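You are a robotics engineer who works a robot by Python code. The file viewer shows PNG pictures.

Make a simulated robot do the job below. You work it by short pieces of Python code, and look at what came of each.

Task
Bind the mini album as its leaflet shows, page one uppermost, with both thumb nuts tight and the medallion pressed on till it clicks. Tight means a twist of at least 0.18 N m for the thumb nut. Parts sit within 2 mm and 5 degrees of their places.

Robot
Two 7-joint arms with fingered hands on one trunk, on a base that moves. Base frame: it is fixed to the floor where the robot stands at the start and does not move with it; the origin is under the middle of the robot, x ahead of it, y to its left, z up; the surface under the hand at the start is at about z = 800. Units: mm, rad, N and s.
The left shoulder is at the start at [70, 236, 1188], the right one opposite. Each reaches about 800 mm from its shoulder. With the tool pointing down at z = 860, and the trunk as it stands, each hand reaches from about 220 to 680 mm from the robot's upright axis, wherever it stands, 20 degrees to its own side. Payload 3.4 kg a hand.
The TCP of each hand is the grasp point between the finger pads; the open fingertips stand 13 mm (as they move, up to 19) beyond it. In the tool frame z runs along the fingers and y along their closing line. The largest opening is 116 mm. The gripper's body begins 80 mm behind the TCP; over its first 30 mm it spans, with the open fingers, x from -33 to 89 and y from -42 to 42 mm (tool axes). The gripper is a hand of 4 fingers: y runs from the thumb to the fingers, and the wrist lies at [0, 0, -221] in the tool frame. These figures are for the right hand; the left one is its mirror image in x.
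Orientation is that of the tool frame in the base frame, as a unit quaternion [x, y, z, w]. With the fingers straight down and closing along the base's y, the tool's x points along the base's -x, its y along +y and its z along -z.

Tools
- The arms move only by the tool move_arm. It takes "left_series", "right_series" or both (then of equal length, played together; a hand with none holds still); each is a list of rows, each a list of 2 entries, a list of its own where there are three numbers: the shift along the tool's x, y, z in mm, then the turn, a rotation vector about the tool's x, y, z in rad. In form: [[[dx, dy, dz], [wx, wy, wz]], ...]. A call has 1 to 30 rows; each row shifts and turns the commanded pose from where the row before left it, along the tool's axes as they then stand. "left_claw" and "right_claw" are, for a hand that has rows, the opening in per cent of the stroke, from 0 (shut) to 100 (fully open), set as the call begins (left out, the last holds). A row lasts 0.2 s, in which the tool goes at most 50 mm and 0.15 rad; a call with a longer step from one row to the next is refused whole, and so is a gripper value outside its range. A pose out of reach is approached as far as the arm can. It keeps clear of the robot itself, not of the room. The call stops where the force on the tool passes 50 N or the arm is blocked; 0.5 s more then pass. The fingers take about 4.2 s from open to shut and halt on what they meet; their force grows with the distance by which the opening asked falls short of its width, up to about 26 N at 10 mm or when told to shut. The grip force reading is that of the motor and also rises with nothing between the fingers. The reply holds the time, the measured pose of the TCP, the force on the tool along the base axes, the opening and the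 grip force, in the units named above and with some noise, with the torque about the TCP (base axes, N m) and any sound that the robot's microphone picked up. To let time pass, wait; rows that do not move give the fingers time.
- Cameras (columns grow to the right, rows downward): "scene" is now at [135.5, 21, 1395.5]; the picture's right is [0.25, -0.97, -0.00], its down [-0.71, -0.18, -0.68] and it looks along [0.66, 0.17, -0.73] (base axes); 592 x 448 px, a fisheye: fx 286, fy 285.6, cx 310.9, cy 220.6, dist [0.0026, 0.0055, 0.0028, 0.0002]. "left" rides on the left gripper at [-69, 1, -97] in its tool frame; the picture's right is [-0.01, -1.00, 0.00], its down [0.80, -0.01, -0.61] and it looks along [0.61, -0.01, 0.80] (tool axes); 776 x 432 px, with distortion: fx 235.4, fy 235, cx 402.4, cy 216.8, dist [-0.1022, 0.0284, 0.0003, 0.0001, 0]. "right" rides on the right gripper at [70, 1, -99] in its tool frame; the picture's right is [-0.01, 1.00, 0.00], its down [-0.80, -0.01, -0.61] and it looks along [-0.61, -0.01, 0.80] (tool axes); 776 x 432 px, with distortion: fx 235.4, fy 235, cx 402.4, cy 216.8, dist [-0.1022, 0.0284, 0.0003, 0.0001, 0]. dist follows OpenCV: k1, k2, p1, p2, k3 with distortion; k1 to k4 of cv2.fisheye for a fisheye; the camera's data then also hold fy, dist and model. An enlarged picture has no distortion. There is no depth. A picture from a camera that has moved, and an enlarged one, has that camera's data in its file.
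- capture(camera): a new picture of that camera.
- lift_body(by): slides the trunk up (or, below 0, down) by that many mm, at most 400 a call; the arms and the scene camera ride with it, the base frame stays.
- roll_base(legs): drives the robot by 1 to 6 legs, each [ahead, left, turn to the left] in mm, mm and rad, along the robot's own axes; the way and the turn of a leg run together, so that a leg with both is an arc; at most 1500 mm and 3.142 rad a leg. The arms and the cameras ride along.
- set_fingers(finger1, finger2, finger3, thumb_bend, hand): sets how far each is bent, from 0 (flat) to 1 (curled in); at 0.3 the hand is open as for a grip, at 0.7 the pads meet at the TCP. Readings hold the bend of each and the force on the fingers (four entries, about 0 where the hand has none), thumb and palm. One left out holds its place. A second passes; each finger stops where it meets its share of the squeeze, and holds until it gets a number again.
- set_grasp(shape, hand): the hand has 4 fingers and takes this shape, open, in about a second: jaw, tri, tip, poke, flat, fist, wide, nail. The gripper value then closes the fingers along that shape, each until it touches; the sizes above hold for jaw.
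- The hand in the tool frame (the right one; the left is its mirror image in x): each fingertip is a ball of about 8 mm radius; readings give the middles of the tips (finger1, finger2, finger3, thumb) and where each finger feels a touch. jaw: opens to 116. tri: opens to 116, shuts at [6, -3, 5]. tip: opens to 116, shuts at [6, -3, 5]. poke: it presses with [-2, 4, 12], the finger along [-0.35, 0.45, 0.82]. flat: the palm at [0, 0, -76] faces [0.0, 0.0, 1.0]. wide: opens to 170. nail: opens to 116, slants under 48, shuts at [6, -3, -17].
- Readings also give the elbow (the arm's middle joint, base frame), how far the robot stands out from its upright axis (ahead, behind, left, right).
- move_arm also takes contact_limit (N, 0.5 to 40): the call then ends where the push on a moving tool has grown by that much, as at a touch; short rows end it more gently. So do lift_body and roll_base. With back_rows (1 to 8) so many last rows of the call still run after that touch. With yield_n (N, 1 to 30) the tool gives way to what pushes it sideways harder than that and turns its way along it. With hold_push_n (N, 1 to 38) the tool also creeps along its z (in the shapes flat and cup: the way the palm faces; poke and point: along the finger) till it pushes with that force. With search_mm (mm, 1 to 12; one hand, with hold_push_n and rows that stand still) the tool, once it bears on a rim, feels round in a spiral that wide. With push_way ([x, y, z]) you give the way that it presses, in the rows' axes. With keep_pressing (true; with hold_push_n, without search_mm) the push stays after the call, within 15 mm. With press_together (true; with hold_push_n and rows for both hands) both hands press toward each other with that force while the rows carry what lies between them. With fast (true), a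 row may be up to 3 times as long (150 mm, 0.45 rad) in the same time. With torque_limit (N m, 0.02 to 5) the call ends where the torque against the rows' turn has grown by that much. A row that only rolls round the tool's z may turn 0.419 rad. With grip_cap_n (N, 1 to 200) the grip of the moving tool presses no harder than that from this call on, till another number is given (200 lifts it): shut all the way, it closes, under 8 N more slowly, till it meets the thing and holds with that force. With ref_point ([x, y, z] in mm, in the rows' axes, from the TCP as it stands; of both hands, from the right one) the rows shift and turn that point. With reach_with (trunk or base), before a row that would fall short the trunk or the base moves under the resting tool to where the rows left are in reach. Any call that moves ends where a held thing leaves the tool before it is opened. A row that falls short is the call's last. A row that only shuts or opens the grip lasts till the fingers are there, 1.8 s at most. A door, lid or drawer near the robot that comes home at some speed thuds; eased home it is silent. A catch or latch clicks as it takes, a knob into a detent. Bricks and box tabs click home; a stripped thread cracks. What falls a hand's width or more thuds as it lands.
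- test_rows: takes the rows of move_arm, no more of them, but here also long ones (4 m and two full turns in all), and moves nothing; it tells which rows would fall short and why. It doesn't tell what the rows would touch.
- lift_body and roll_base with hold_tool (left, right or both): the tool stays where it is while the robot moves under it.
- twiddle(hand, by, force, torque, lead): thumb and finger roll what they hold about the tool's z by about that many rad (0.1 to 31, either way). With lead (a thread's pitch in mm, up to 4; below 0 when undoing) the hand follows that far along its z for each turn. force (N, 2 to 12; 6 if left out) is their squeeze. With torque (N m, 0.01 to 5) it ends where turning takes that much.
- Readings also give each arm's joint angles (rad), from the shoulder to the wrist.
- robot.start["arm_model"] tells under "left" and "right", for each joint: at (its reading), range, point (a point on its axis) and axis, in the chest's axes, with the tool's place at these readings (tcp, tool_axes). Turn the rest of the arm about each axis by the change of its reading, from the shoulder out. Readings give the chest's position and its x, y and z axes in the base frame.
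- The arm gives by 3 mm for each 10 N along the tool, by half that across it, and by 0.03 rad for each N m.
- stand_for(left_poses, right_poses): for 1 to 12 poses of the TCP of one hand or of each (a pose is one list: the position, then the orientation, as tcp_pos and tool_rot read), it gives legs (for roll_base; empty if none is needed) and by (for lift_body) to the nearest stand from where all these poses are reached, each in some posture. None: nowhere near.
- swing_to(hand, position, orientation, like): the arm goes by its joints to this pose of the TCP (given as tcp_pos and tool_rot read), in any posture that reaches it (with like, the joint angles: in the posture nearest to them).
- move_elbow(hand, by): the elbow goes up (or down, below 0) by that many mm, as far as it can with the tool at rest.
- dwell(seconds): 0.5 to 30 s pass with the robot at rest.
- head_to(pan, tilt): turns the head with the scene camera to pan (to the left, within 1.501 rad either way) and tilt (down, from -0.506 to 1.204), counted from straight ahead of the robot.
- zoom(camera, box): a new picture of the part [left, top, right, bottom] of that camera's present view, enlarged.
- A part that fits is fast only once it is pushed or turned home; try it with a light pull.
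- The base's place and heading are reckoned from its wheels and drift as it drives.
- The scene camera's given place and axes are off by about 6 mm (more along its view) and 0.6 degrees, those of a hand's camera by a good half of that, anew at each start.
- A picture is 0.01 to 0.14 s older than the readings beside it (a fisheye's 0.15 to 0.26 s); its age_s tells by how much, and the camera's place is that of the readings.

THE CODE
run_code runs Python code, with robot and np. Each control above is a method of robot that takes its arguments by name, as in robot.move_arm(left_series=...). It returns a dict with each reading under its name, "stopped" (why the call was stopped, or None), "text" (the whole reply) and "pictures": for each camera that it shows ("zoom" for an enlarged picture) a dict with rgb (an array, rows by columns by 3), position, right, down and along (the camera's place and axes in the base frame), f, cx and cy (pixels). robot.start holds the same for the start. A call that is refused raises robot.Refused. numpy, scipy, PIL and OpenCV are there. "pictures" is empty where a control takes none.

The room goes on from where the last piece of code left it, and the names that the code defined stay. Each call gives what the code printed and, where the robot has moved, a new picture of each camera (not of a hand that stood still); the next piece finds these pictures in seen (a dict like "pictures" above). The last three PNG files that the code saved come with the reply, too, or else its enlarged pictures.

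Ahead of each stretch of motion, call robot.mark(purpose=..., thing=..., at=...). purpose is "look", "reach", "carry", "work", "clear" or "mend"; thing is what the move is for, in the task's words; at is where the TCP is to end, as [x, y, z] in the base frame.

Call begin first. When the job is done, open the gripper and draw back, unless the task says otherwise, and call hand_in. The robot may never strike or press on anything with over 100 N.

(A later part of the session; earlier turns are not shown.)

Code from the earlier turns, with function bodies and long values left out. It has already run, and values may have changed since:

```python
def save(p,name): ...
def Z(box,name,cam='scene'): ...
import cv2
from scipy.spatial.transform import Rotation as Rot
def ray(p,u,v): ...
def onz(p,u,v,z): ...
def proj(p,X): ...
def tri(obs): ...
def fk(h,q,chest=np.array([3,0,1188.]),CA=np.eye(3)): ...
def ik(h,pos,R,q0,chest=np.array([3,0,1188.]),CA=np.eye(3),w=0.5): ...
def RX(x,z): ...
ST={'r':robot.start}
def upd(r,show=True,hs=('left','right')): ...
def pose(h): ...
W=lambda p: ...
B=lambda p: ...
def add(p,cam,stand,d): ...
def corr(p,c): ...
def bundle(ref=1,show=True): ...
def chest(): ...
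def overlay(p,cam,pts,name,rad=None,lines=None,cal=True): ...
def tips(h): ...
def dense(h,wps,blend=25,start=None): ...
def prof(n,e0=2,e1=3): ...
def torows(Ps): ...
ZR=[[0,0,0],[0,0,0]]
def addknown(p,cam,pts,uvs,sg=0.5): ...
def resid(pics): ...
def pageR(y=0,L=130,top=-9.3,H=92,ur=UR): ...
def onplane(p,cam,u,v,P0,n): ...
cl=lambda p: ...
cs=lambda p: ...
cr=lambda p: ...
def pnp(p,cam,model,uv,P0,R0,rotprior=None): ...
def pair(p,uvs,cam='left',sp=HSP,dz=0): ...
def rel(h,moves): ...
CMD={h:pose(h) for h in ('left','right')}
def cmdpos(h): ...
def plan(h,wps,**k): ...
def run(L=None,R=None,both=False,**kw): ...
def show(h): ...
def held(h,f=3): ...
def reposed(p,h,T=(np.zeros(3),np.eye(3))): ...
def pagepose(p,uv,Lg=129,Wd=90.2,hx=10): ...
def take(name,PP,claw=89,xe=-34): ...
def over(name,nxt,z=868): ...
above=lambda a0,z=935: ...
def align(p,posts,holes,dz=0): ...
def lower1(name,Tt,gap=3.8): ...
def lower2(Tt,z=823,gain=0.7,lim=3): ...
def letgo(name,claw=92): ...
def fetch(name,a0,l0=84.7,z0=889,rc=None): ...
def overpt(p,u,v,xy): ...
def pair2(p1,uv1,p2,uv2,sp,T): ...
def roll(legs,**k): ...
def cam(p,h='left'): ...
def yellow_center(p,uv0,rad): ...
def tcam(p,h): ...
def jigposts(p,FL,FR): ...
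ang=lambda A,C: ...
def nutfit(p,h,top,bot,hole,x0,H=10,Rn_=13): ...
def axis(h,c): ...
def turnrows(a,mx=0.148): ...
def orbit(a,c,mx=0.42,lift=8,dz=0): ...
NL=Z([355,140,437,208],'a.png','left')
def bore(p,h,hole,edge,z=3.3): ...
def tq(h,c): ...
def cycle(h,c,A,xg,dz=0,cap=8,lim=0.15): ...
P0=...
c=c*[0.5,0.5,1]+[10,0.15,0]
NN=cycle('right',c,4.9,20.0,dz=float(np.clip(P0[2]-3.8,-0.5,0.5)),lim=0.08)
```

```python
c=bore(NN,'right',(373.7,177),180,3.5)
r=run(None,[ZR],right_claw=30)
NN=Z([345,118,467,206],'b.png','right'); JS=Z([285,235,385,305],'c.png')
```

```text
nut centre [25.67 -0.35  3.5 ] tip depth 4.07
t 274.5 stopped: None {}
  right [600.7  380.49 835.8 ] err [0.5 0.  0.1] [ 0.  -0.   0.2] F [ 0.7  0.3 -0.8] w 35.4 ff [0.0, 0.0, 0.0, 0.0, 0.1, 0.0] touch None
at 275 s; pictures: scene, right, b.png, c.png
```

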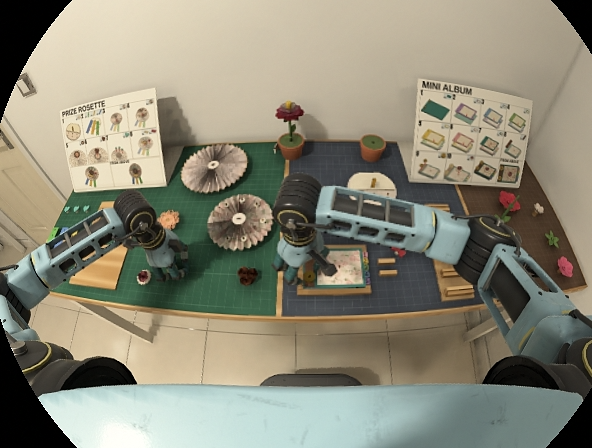

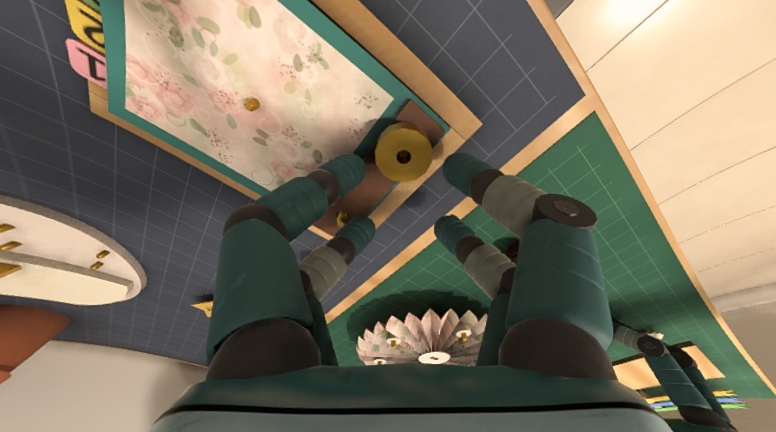

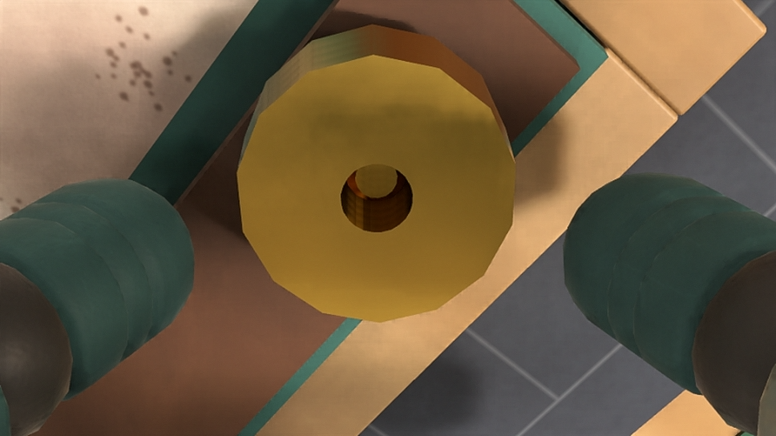

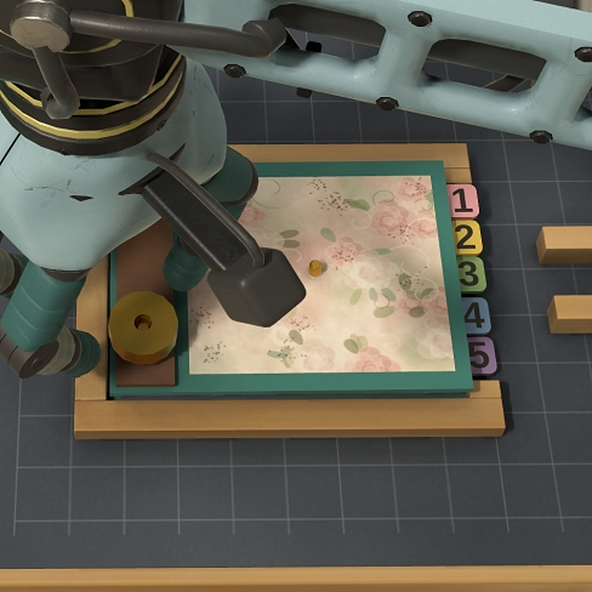

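```python
P0,R0=nutfit(NN,'right',[(372,55),(442,68),(492,107),(516,164),(513,222),(485,274),(437,309),(378,322),(319,312),(270,280),(241,229),(237,170),(256,113),(304,72)],[(371,24),(438,38),(305,41)],(376.7,198),20,9.4)
rows=orbit(-2.75,[P0[0],P0[1],0],lift=5,dz=P0[2]-3.0); rows[-1][0][0]+=P0[0]-19.8; rows[-1][0][1]+=P0[1]-0.3
r=run(None,rows+[ZR],fast=True)
NN=Z([345,118,467,206],'b.png','right')
```

```text
9.4 top [24.85 -0.37  6.33] bottom [24.84 -0.43 15.73] tilt [ 0.36 -0.05  0.67] rms 2.066911045788055
t 276.8 stopped: None {}
  right [563.4  359.23 832.  ] err [ 0.4  1.7 -0.3] [ 0.1 -0.2 -0.4] F [ 0.7  0.6 -0.1] w 36.3 ff [0.1, 0.0, 0.0, 0.0, 0.0, 0.0] touch None
at 277 s; pictures: scene, right, b.png
```

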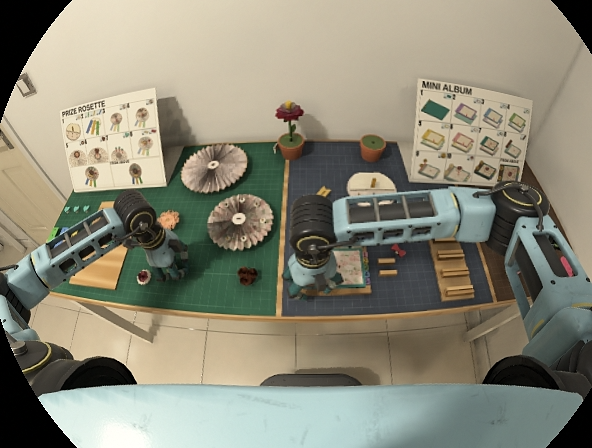

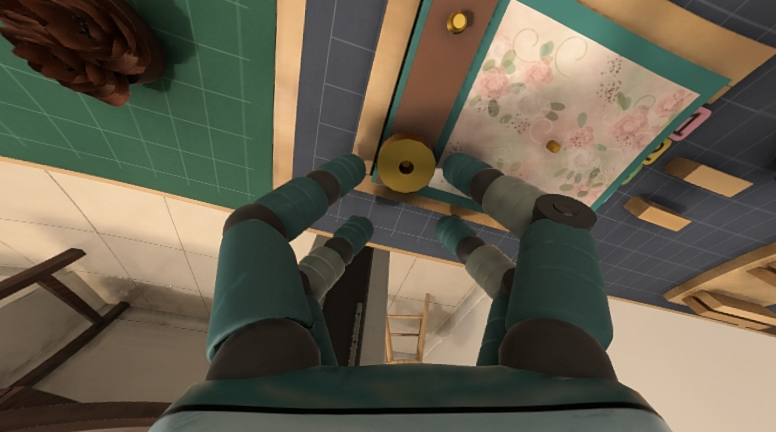

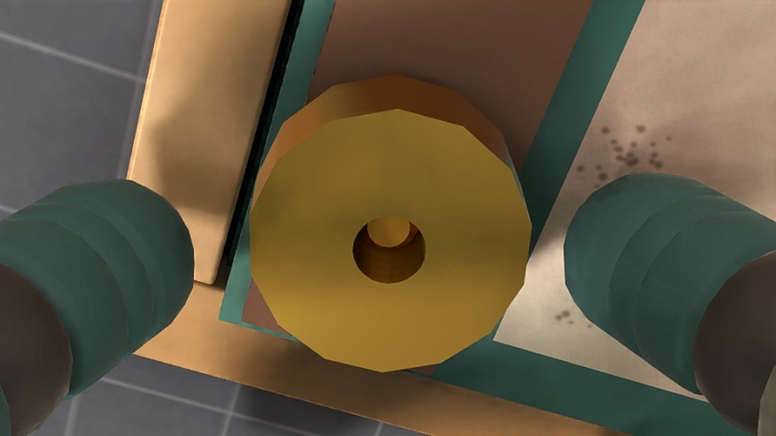

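```python
r=run(None,[[[1.2,0.8,0.2],[0,0,0]]]+[ZR]*9,right_claw=0,grip_cap_n=20)
C=[20.2,0.0,5]; print('torque',tq('right',C),r['right_torque'],r['right_fingertips'])
N0=Z([365,130,447,200],'a.png','right')
r=run(None,[[[0,0,0],[0,0,0.05]]]*16,ref_point=C,torque_limit=0.22)
print('torque',tq('right',C),r['right_torque'],r['right_fingertips'],r['right_joint angles'])
NN=Z([365,130,447,200],'b.png','right'); JS=Z([285,235,385,305],'c.png')
```

```text
t 279.2 stopped: None {}
  right [565.52 357.31 830.9 ] err [ 1.2  0.2 -1.2] [ 0.1 -0.2 -0.2] F [-0.   0.2  0. ] w 13.9 ff [18.7, 0.0, 0.0, 0.0, 19.3, 0.0] touch [[17.7, 12.1, 3.9], None, None, [19.4, -12.1, 3.3]]
torque 0.06589112147079712 [-0.03, 0.04, 0.07] [[19.0, 15.9, 3.9], [-18.4, 5.3, 4.2], [-18.6, -4.9, 4.3], [18.8, -16.1, 3.0]]
t 283.6 stopped: stopped in row 16 (right hand): the torque grew by the amount asked; the commanded pose is now the measured one {'stopped in row 16 (right hand)': 'the torque grew by the amount asked; the commanded pose is now the measured one'}
  right [563.28 375.33 833.2 ] err [0. 0. 0.] [0. 0. 0.] F [-4.6  2.7  0.7] w 12.8 ff [20.2, 0.0, 0.0, 0.0, 20.1, 0.1] touch [[18.3, 13.7, 7.6], None, None, [20.7, -11.9, 4.6]]
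torque 0.19154231164825408 [-0.06, -0.03, 0.2] [[18.5, 15.0, 4.1], [-18.4, 5.3, 4.2], [-18.6, -4.9, 4.3], [18.0, -16.3, 3.0]] [1.206, 0.302, -1.637, 1.829, -1.951, 1.497, 0.433]
at 284 s; pictures: scene, right, a.png, b.png, c.png
```

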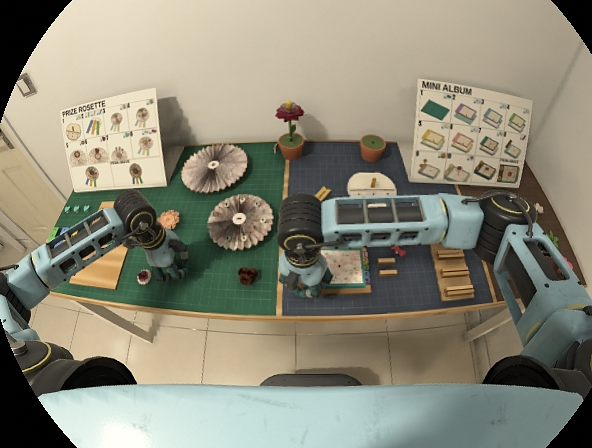

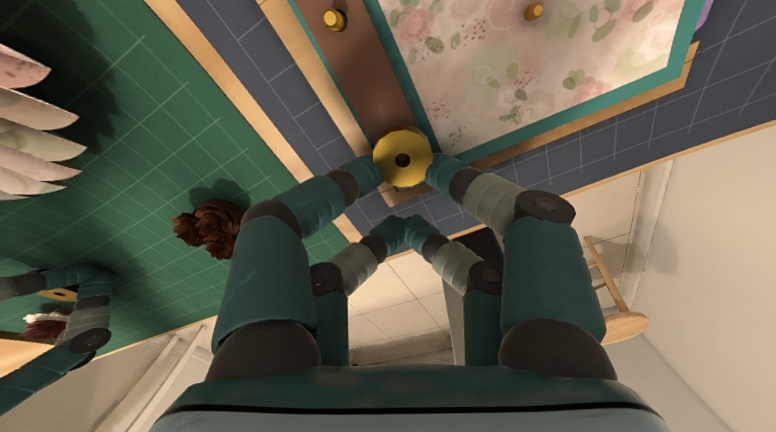

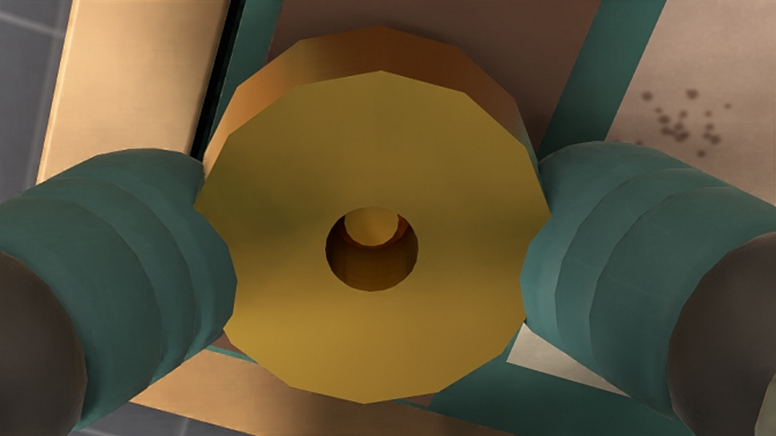

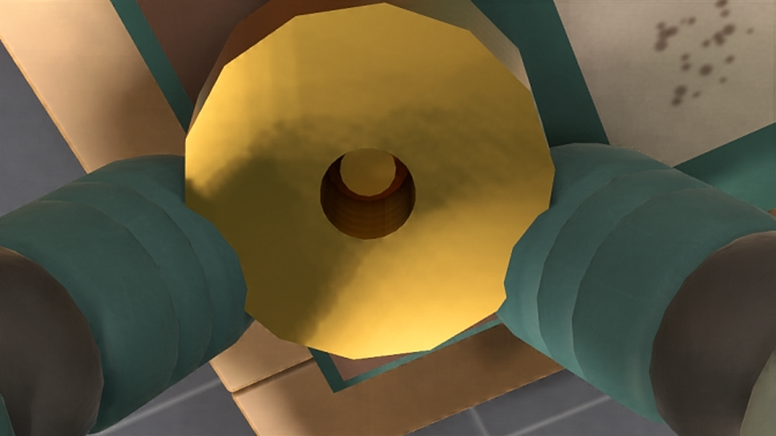

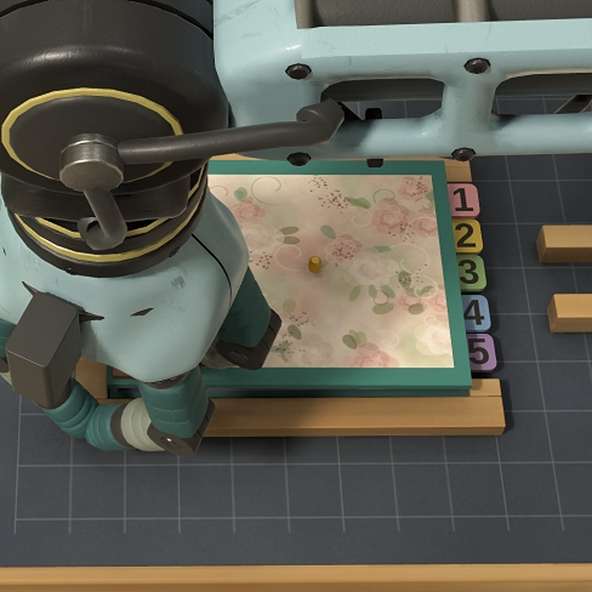

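```python
P0,R0=nutfit(NN,'right',[(385,3),(469,29),(554,170),(435,349),(356,359),(287,341),(186,140),(226,67),(297,16)],[],(367.7,194),20,9.4)
P0,R0=nutfit(N0,'right',[(380,71),(465,93),(529,148),(551,214),(504,353),(441,392),(363,403),(288,387),(226,342),(193,205),(230,135),(296,86)],[],(372,249),20,9.4)
r=run(None,[ZR],right_claw=28)
N1=Z([365,126,447,196],'b.png','right'); JS=Z([285,235,385,305],'c.png')
```

```text
9.4 top [25.18 -0.65  1.66] bottom [24.72 -0.41 11.04] tilt [-1.41 -2.8  -0.86] rms 1.4946156643873134
9.4 top [21.27 -0.51  1.06] bottom [21.41 -0.65 10.46] tilt [0.84 0.82 0.55] rms 1.8570360862930912
t 286.1 stopped: None {}
  right [561.85 374.83 832.6 ] err [-1.4 -0.5 -0.6] [-0.2  0.1 -0.4] F [-0.4  0.3 -0.3] w 35.8 ff [0.0, 0.0, 0.0, 0.0, 0.1, 0.1] touch None
at 286 s; pictures: scene, right, b.png, c.png
```

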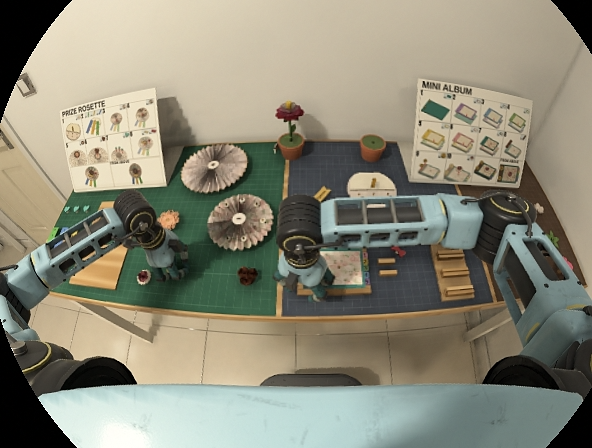

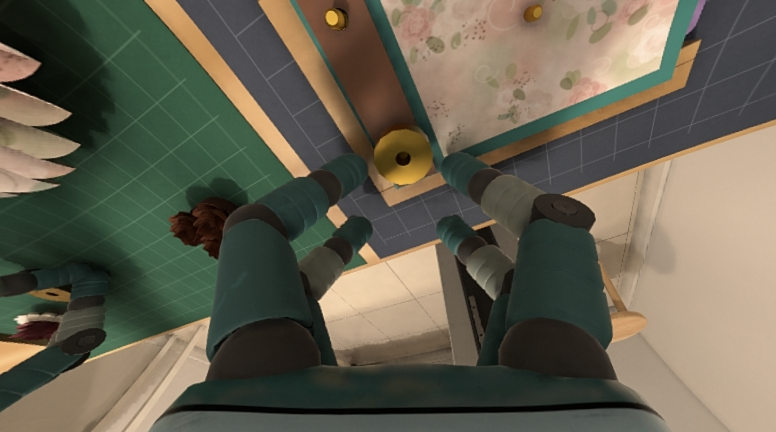

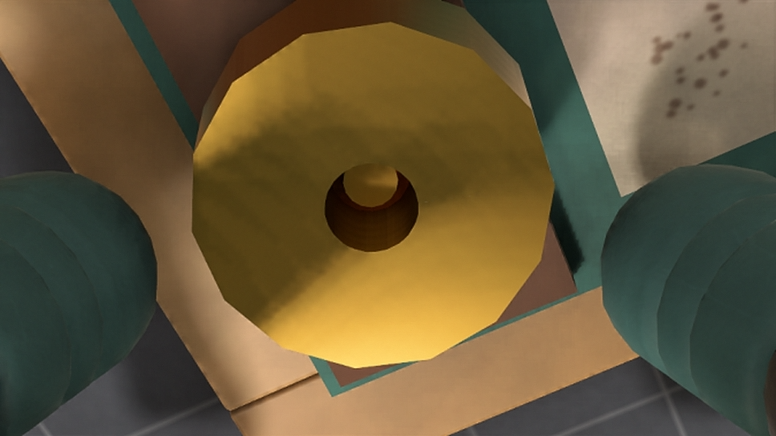

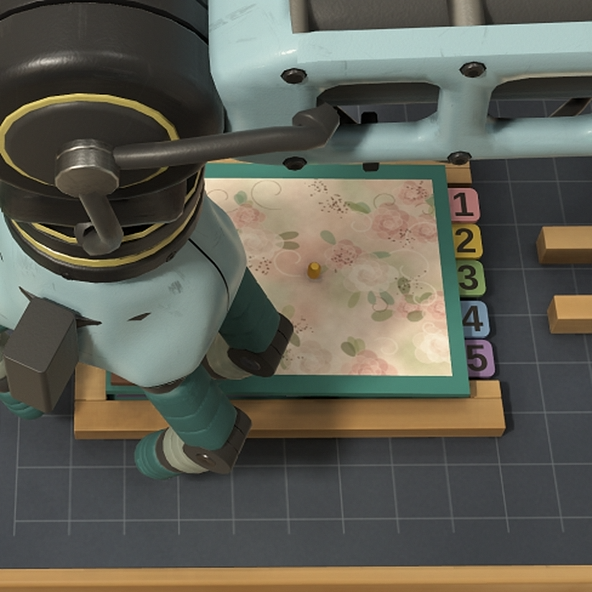

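```python
from scipy.ndimage import gaussian_filter, map_coordinates
from scipy.optimize import minimize
def nutauto(p,h,c0,name=None):
    q=tcam(p,h); im=np.sqrt(p['rgb'].astype(float)); out=None
    t=np.linspace(0.06,0.94,7); ca=np.linspace(0,2*np.pi,28,endpoint=False)
    def pts(x):
        A=x[3]+np.arange(15)*2*np.pi/14; V=np.stack([np.cos(A),np.sin(A)],1)*13
        E=(V[:-1,None]*(1-t[None,:,None])+V[1:,None]*t[None,:,None]).reshape(-1,2)
        w=np.clip((12.0-np.abs(E[:,1]))/1.5,0,1); Hh=np.stack([np.cos(ca),np.sin(ca)],1)*3.37
        P=np.r_[E,Hh]+x[:2]; return proj(q,np.c_[P,np.full(len(P),x[2])]),np.r_[w,np.ones(28)]
    def grad(s):
        g=np.sqrt(sum(gaussian_filter(im[...,k],s,order=o)**2 for k in range(3) for o in ((0,1),(1,0)))); return np.sqrt(g)
    def f(x,g):
        uv,w=pts(x*[1,1,1,0.1]); return -(map_coordinates(g,uv.T[::-1],order=1)*w).sum()/w.sum()
    g1,g2=grad(3.0),grad(1.2); cand=[]
    for a in np.linspace(-2.2,2.2,6):
        best=min(([c0[0]+dx,c0[1]+dy,c0[2]+dz,a] for dx in np.arange(-1.5,1.6,0.5) for dy in np.arange(-1,1.1,0.5) for dz in (-1.5,0,1.5)),key=lambda x:f(np.array(x),g1))
        s=minimize(f,best,args=(g1,),method='Nelder-Mead',options=dict(initial_simplex=np.array(best)+np.r_[np.zeros((1,4)),np.eye(4)*0.3],xatol=0.02,fatol=1e-4))
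        s=minimize(f,s.x,args=(g2,),method='Nelder-Mead',options=dict(initial_simplex=s.x+np.r_[np.zeros((1,4)),np.eye(4)*0.15],xatol=0.005,fatol=1e-5)); cand.append((s.fun,s.x))
    x=min(cand,key=lambda c:c[0])[1]*[1,1,1,0.1]; x[3]=(x[3]+np.pi/14)%(np.pi/7)-np.pi/14
    if name:
        I=p['rgb'].copy()
        for u,v in pts(x)[0]: cv2.circle(I,(int(round(u)),int(round(v))),1,(255,0,0),-1)
        save(I,name)
    M=pose(h)[1]; yaw=-np.arctan2(M[1,0],M[0,0])
    print('nut',x[:3],'angle in hand %.1f'%np.degrees(x[3]),'in room (cw) %.1f'%(np.degrees(x[3]+yaw)%(360/14)))
    return x
x=nutauto(N1,'right',onz(tcam(N1,'right'),371.5,207,3),'a.png')
x0=nutauto(N0,'right',onz(tcam(N0,'right'),372,249,2),'b.png')
```

```text
nut [25.24 -0.55  3.42] angle in hand 5.7 in room (cw) 17.1
nut [20.97 -0.53  1.68] angle in hand 2.9 in room (cw) 14.2
at 286 s; pictures: a.png, b.png
```

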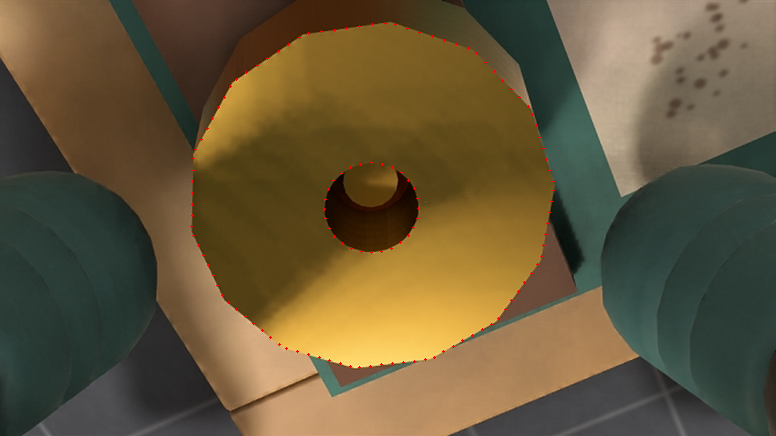

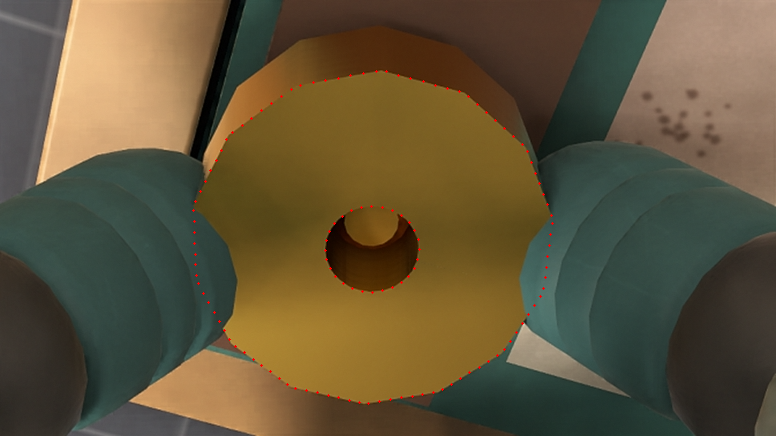

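```python
def recenter(h,x,xg,zg,da):
    p,M=CMD[h]; M2=M@Rot.from_euler('z',da).as_matrix(); y0=0.0 if h=='right' else -0.3
    return plan(h,[(p+M@x[:3]-M2@[xg,y0,zg],M2)],step=35,e0=1,e1=1)
BOX={'right':[362,128,450,204],'left':[353,138,441,212]}
r=run(None,recenter('right',x,19.0,2.3,np.radians(-20))+[ZR]*9,right_claw=0,grip_cap_n=20)
x=nutauto(Z(BOX['right'],'a.png','right'),'right',[19,0,2.3]); print('torque',tq('right',x[:3]),r['right_torque'])
def step(h,x,a=0.06):
    arg=lambda rows:(rows,None) if h=='left' else (None,rows)
    r=run(*arg(orbit(a,x[:3]*[1,1,0],mx=0.03,lift=0)+[ZR]*2))
    x=nutauto(Z(BOX[h],'b.png',h),h,x[:3],'b.png'); t=tq(h,x[:3]); print('   torque %.3f'%t,r[h+'_torque']); return x,t
x,t=step('right',x,0.08)
```

```text
t 288.9 stopped: None {}
  right [568.14 366.52 831.1 ] err [ 0.8 -0.2 -1. ] [0.1 0.  0.3] F [ 0.4  0.7 -0. ] w 18.7 ff [16.2, 0.1, 0.0, 0.1, 16.9, 0.0] touch [[17.8, 11.4, 2.8], None, None, [19.0, -13.1, 2.5]]
nut [16.46 -0.36  2.23] angle in hand -0.5 in room (cw) 17.2
torque 0.048670445705241504 [-0.03, 0.01, 0.06]
t 290.2 stopped: None {}
  right [568.57 366.91 831.  ] err [ 1.1 -1.1 -1.1] [ 0.3 -0.1 -0. ] F [0.8 1.6 0.2] w 18.8 ff [16.3, 0.0, 0.1, 0.1, 16.6, 0.1] touch [[17.0, 12.0, 2.8], None, None, [17.2, -12.9, 2.6]]
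nut [15.33 -0.3   2.26] angle in hand -5.0 in room (cw) 17.0
   torque 0.083 [0.0, -0.02, 0.11]
at 290 s; pictures: scene, right, a.png, b.png
```

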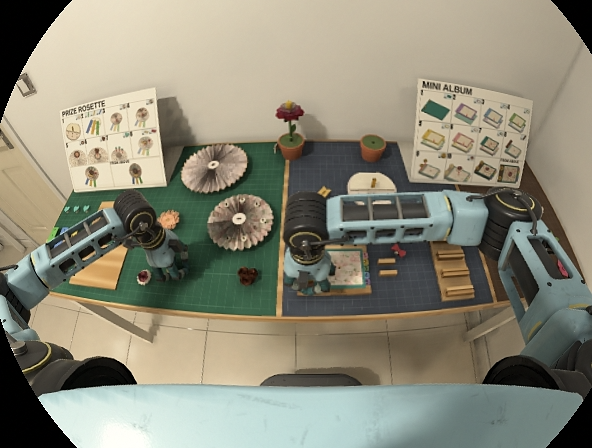

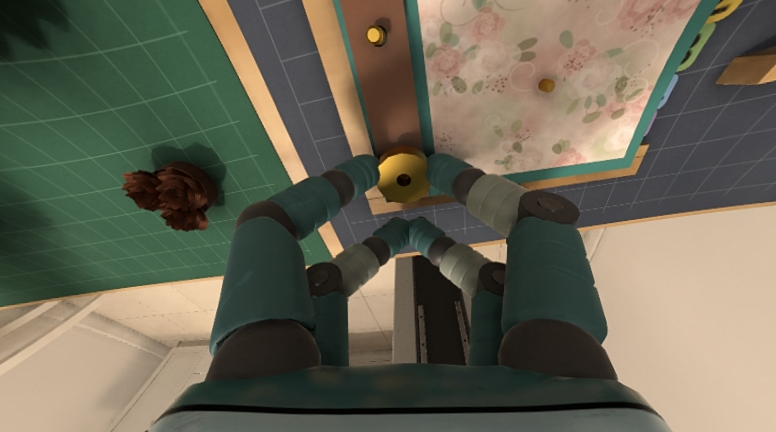

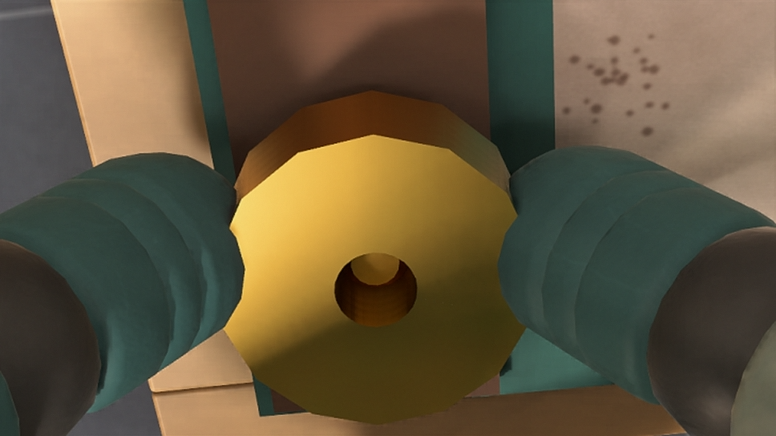

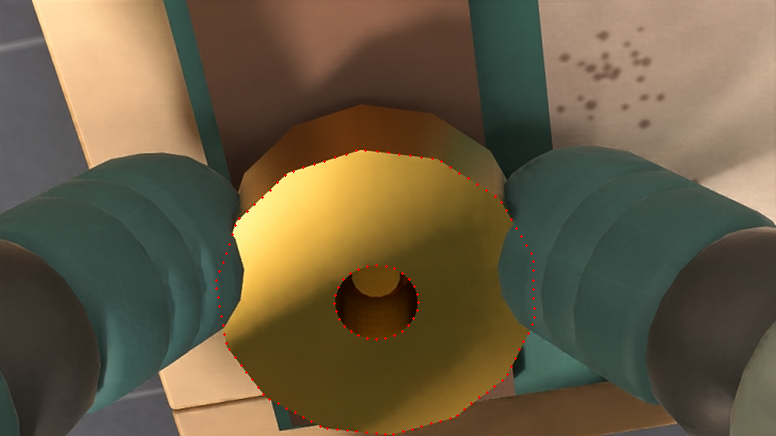

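```python
print(ST['r']['right_fingertips'])
def step(h,x,a=0.08,xg=19.0,g=0.5):
    arg=lambda rows:(rows,None) if h=='left' else (None,rows)
    rows=orbit(a,x[:3]*[1,1,0],mx=0.04,lift=0)
    for w in rows: w[0][0]+=float(np.clip(g*(x[0]-xg),-2,2))/len(rows)
    r=run(*arg(rows+[ZR]*2))
    x=nutauto(Z(BOX[h],'b.png',h),h,x[:3],'b.png'); t=tq(h,x[:3]); print('   torque %.3f'%t,r[h+'_torque'],r[h+'_fingertips']); return x,t
for i in range(3):
    x,t=step('right',x)
    if t>0.25: break
```

```text
[[20.0, 15.8, 2.9], [-19.0, 7.5, 2.2], [-19.2, -3.7, 1.7], [18.4, -17.9, 2.8]]
t 291.1 stopped: None {}
  right [567.56 368.85 832.4 ] err [ 1.6 -0.8  0.3] [ 0.3  0.2 -0. ] F [ 5.  -0.9  1.6] w 18.3 ff [16.4, 0.1, 0.1, 0.0, 15.6, 0.0] touch [[17.3, 11.6, 2.4], None, None, [16.8, -13.2, 3.0]]
nut [12.98 -0.26  3.78] angle in hand -10.2 in room (cw) 16.4
   torque 0.026 [-0.04, -0.02, 0.03] [[20.0, 15.8, 2.9], [-19.0, 7.5, 2.2], [-19.2, -3.7, 1.7], [19.0, -17.1, 2.7]]
t 292.0 stopped: None {}
  right [568.36 370.44 833.8 ] err [ 4.1 -0.7  1.7] [ 0.2  0.4 -0.1] F [ 6.9 -2.4  3.6] w 17.5 ff [17.8, 0.0, 0.0, 0.1, 15.9, 0.0] touch [[17.4, 10.7, 3.2], None, None, [16.5, -11.5, 3.5]]
nut [11.1  -0.23  5.74] angle in hand 10.4 in room (cw) 15.8
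   torque 0.081 [0.01, -0.08, 0.08] [[20.0, 15.8, 2.9], [-19.0, 7.5, 2.2], [-19.2, -3.7, 1.7], [19.0, -17.1, 2.7]]
t 293.0 stopped: None {}
  right [564.61 370.29 833.2 ] err [ 1.9 -2.4  1.1] [ 0.5  0.4 -0. ] F [ 7.3 -1.7  5. ] w 17.5 ff [17.8, 0.0, 0.0, 0.0, 17.8, 0.1] touch [[17.5, 10.7, 3.5], None, None, [17.0, -11.8, 3.6]]
nut [ 8.28 -0.23 10.08] angle in hand 10.2 in room (cw) 20.3
   torque 0.120 [-0.01, -0.11, 0.13] [[20.0, 15.8, 2.9], [-19.0, 7.5, 2.2], [-19.2, -3.7, 1.7], [19.0, -17.1, 2.7]]
at 293 s; pictures: scene, right, b.png
```

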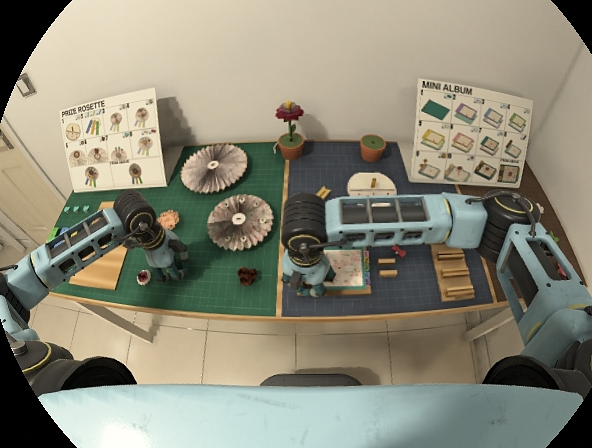

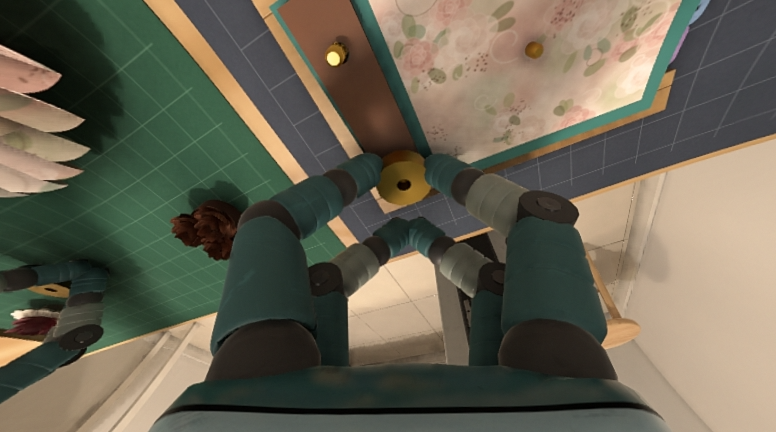

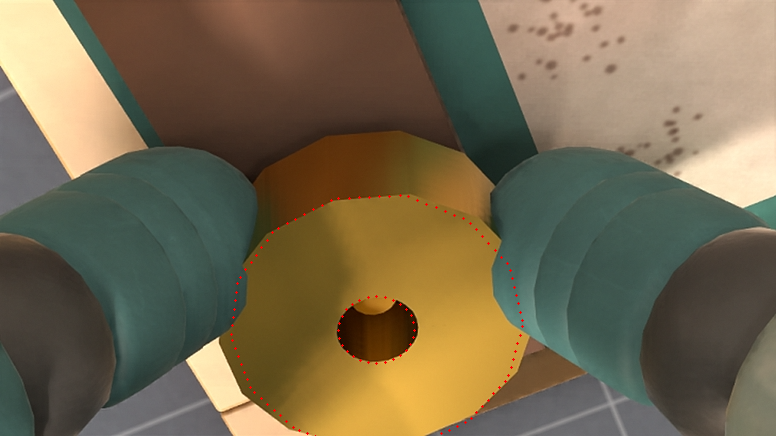

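```python
JS=Z([285,225,385,305],'a.png')
robot.mark(purpose='mend',thing='thumb nut',at=(CMD['right'][0]+CMD['right'][1]@[5,0,0]).tolist())
r=run(None,[[[1.0,0,0],[0,0,0]]]*5+[ZR],grip_cap_n=6)
JS=Z([285,225,385,305],'c.png')
r=run(None,[ZR],right_claw=28)
N1=Z(BOX['right'],'b.png','right'); JS=Z([285,225,385,305],'c.png')
```

```text
t 294.5 stopped: None {}
  right [568.62 368.66 832.4 ] err [ 1.3 -2.   0.3] [0.3 0.2 0.2] F [4.5 1.1 0.2] w 17.4 ff [3.7, 0.0, 0.0, 0.1, 5.7, 0.1] touch [[16.9, 9.6, 3.0], None, None, [16.9, -14.3, 5.0]]
t 296.8 stopped: None {}
  right [569.07 368.44 832.7 ] err [ 1.8 -2.2  0.6] [0.1 0.1 0.1] F [ 0.6  0.4 -0.4] w 32.9 ff [0.1, 0.0, 0.1, 0.0, 0.1, 0.0] touch None
at 297 s; pictures: scene, right, a.png, b.png, c.png
```

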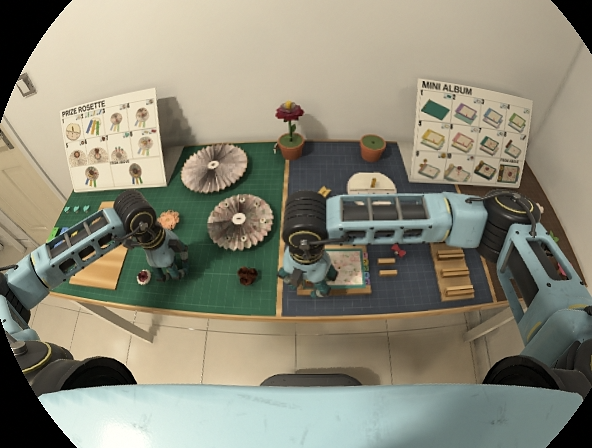

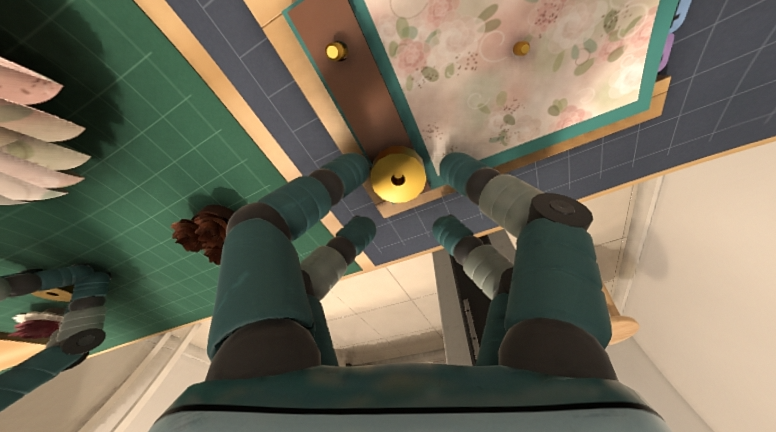

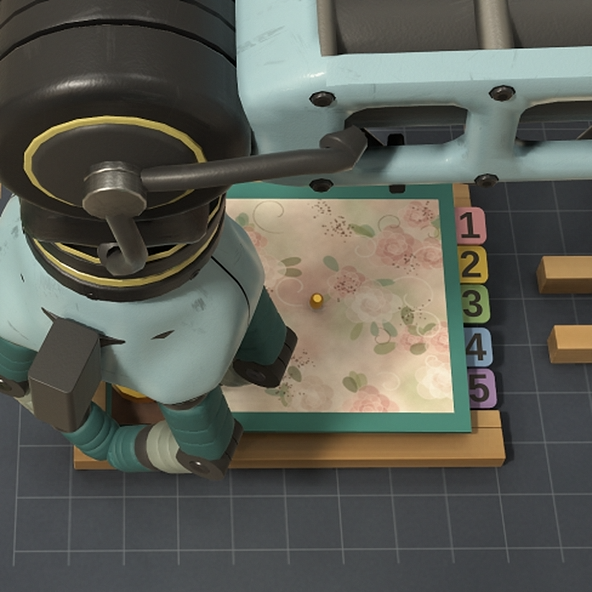

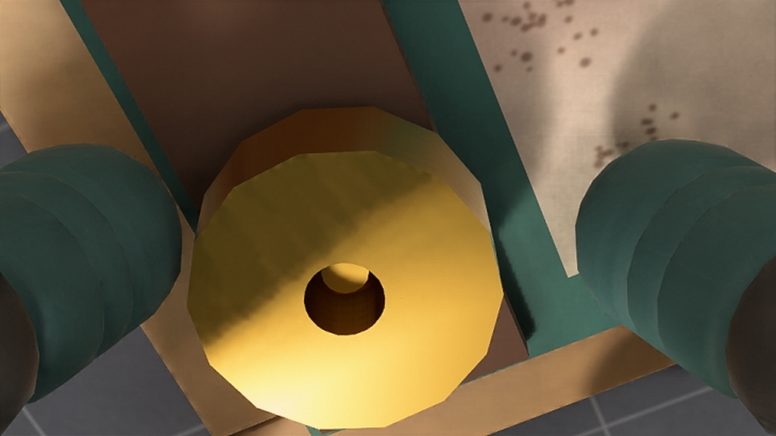

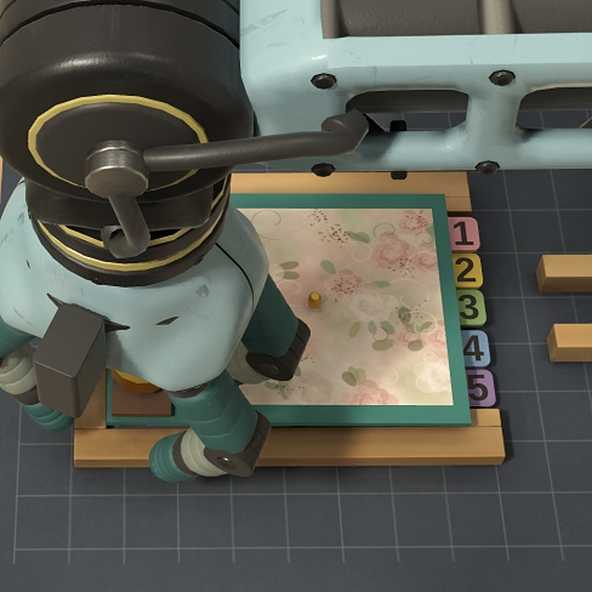

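```python
x=nutauto(N1,'right',onz(tcam(N1,'right'),344,299,3),'a.png')
xl=nutauto(Z(BOX['left'],'c.png','left'),'left',[-19.5,-0.3,2.5],'c.png'); nutauto(NL,'left',[-19.5,-0.3,2.5])
da=np.radians((np.degrees(x[3])-1)%(360/14)-360/14); print(np.degrees(da))
robot.mark(purpose='work',thing='thumb nut',at=CMD['right'][0].tolist())
r=run(None,recenter('right',x,19.6,2.0,da)+[ZR]*2)
x=nutauto(Z(BOX['right'],'b.png','right'),'right',[19.6,0,2.0],'b.png'); print(r['right_fingertips'],r['right_torque'])
```

```text
nut [14.77 -2.93  3.8 ] angle in hand 11.1 in room (cw) 21.3
nut [-19.8   -0.66   2.09] angle in hand -7.9 in room (cw) 16.4
nut [-19.79  -0.36   2.09] angle in hand -7.5 in room (cw) 16.8
-15.587183386260145
t 298.3 stopped: None {}
  right [564.07 369.47 830.1 ] err [ 1.5 -0.7 -0.2] [ 0.3 -0.2  0.4] F [ 0.3  0.1 -0. ] w 32.7 ff [0.2, 0.0, 0.1, 0.0, 0.0, 0.0] touch None
nut [20.74  0.94  0.3 ] angle in hand 0.5 in room (cw) 21.1
[[19.3, 24.2, 4.5], [-18.8, 24.4, 3.9], [-18.5, -24.1, 4.3], [19.1, -24.8, 4.8]] [0.01, 0.0, 0.0]
at 298 s; pictures: scene, right, a.png, c.png, b.png
```

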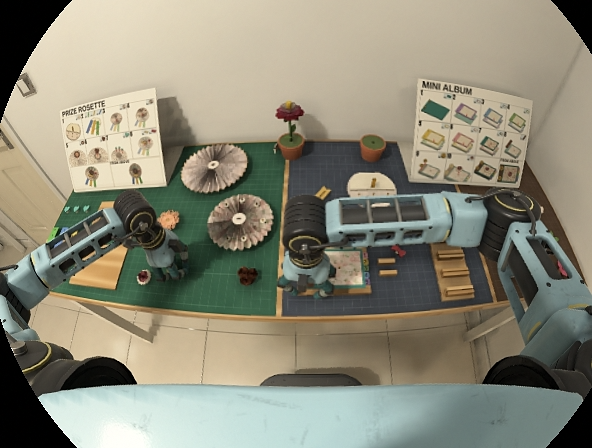

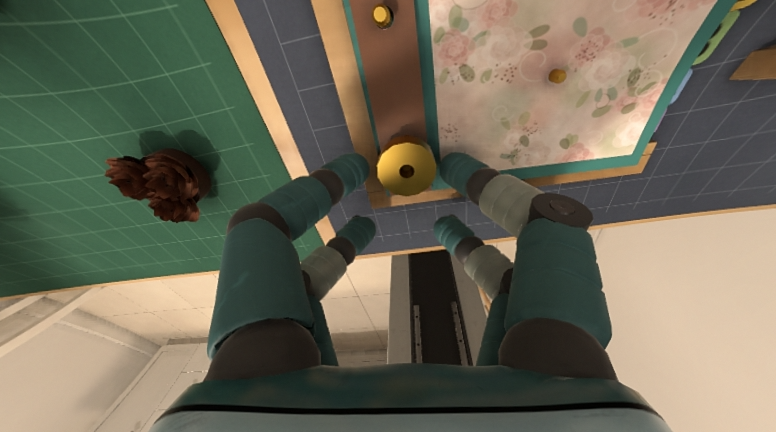

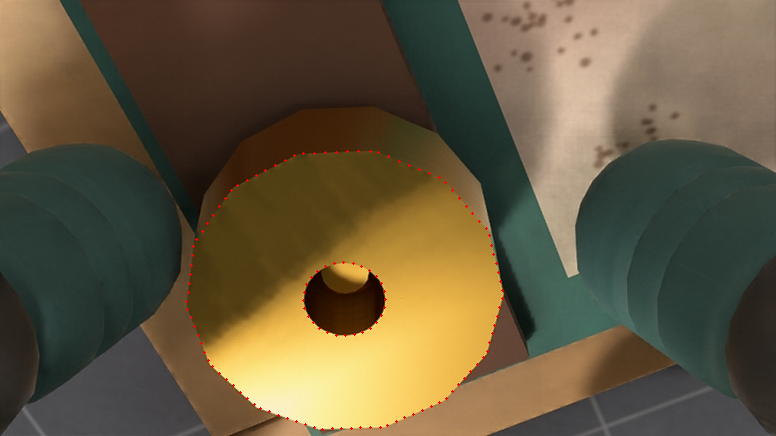

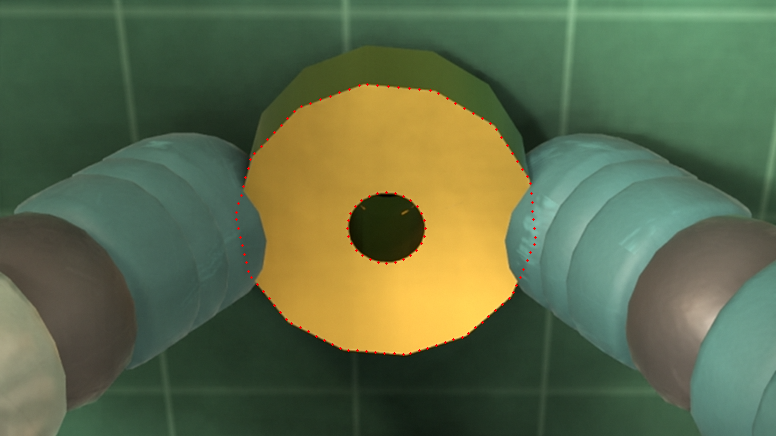

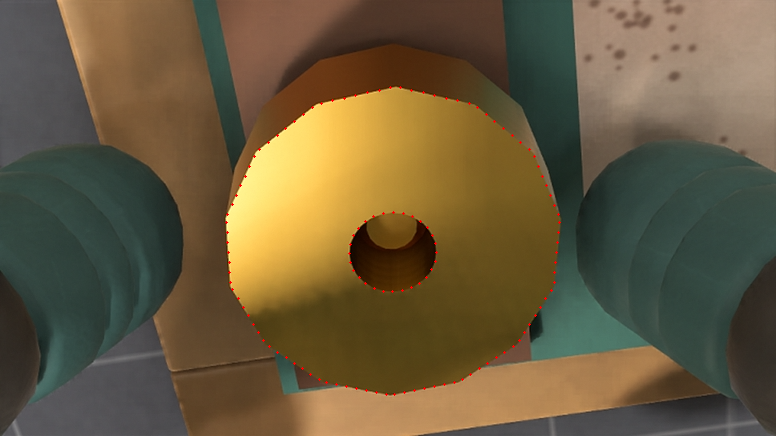

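```python
q=tcam(Z(BOX['right'],'b.png','right'),'right'); print(onz(q,102,226,4.7),onz(q,659,223,4.5))
r=run(None,[[[1.0,0.9,-1.4],[0,0,0]]]+[ZR]*8,right_claw=0,grip_cap_n=200)
x=nutauto(Z(BOX['right'],'b.png','right'),'right',[19.6,0,2.0],'b.png'); print(r['right_fingertips'],r['right_torque'],r['right_finger_force'])
```

```text
[ 21.05 -22.11   4.7 ] [21.03 22.24  4.5 ]
t 300.4 stopped: None {}
  right [564.31 368.29 830.6 ] err [ 0.9 -0.9 -1.1] [ 0.3 -0.2  0.3] F [-0.1  0.5  0.1] w 15.1 ff [23.5, 0.0, 0.1, 0.0, 24.5, 0.0] touch [[18.3, 12.8, 4.1], None, None, [18.3, -12.4, 2.9]]
nut [19.73  0.49  0.76] angle in hand 0.6 in room (cw) 21.1
[[19.4, 16.6, 3.9], [-18.5, 6.5, 3.4], [-19.0, -4.5, 2.9], [18.5, -16.3, 2.8]] [-0.01, 0.04, 0.11] 26.3
at 300 s; pictures: scene, right, b.png
```

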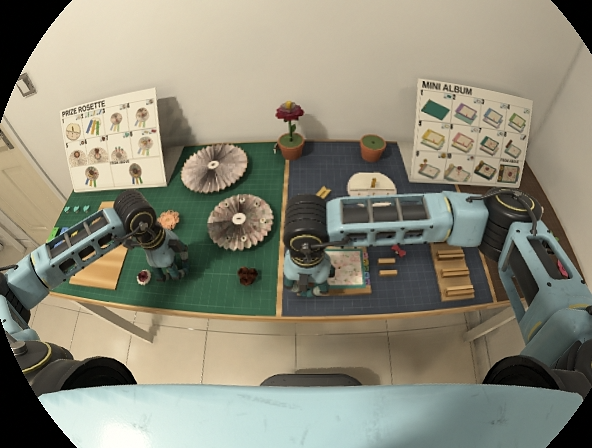

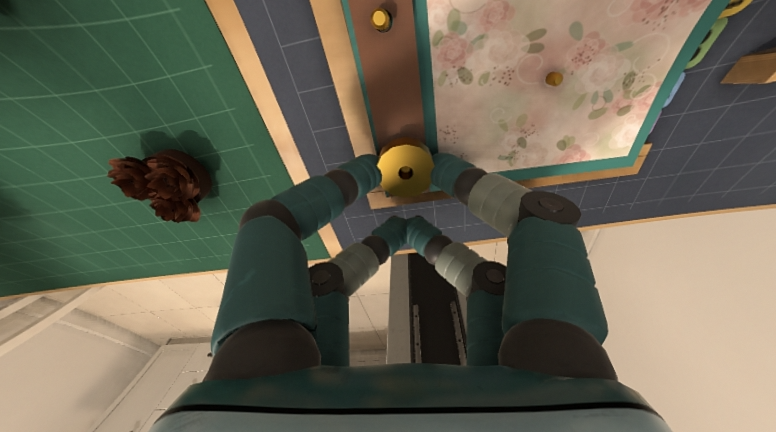

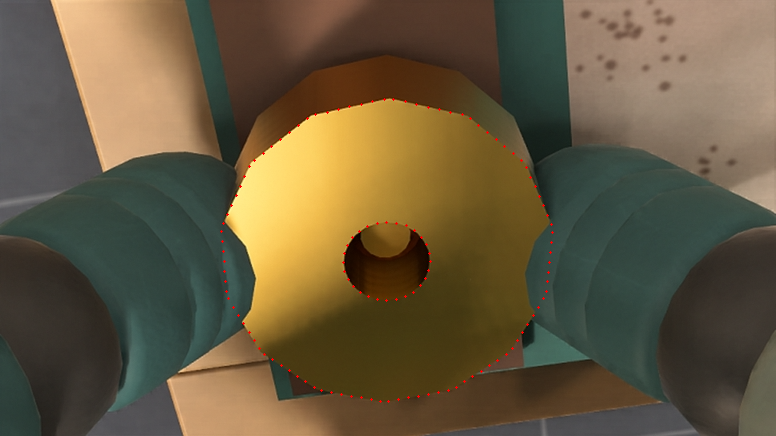

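```python
x,t=step('right',x,0.1,xg=19.8,g=0)
```

```text
t 301.7 stopped: None {}
  right [564.83 370.74 830.3 ] err [ 0.9 -0.4 -1.4] [ 0.1  0.  -0.5] F [ 1.4  1.2 -0.3] w 15.1 ff [25.3, 0.0, 0.1, 0.0, 26.8, 0.0] touch [[16.8, 12.9, 4.0], None, None, [18.9, -12.5, 3.7]]
nut [19.61  0.4   0.68] angle in hand -3.5 in room (cw) 21.9
   torque 0.240 [-0.02, 0.03, 0.27] [[19.5, 18.6, 3.6], [-18.5, 6.5, 3.4], [-19.0, -4.5, 2.9], [18.5, -16.3, 2.8]]
at 302 s; pictures: scene, right, b.png
```

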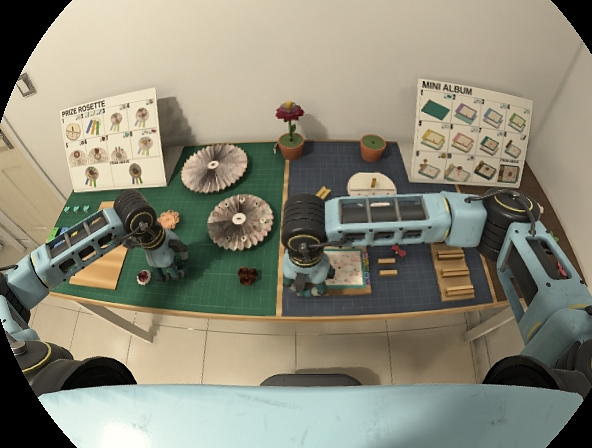

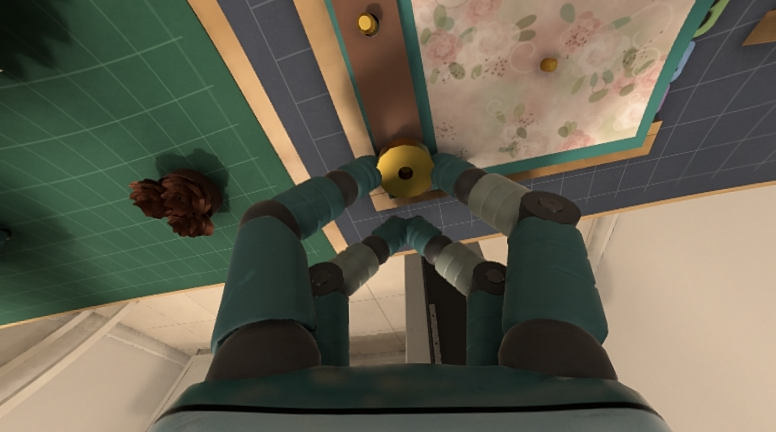

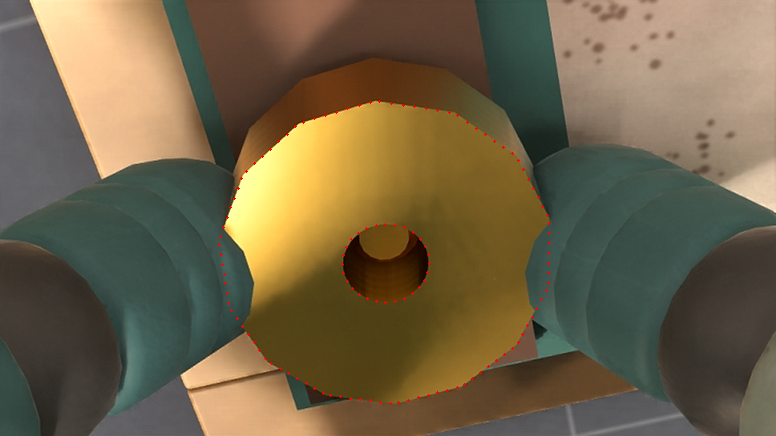

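```python
x,t=step('right',x,0.07,xg=19.8,g=0)
```

```text
t 302.6 stopped: None {}
  right [564.67 371.53 832.  ] err [ 0.4 -0.9  0.3] [ 0.5  0.  -0. ] F [-0.   2.4  0.1] w 15.2 ff [21.9, 0.0, 0.1, 0.0, 27.0, 0.0] touch [[20.1, 13.0, 4.0], None, None, [19.1, -12.1, 3.2]]
nut [21.04  0.04  0.57] angle in hand -7.5 in room (cw) 22.4
   torque 0.143 [0.0, 0.03, 0.19] [[19.0, 17.8, 4.3], [-18.5, 6.5, 3.4], [-19.0, -4.5, 2.9], [18.5, -16.3, 2.8]]
at 303 s; pictures: scene, right, b.png
```

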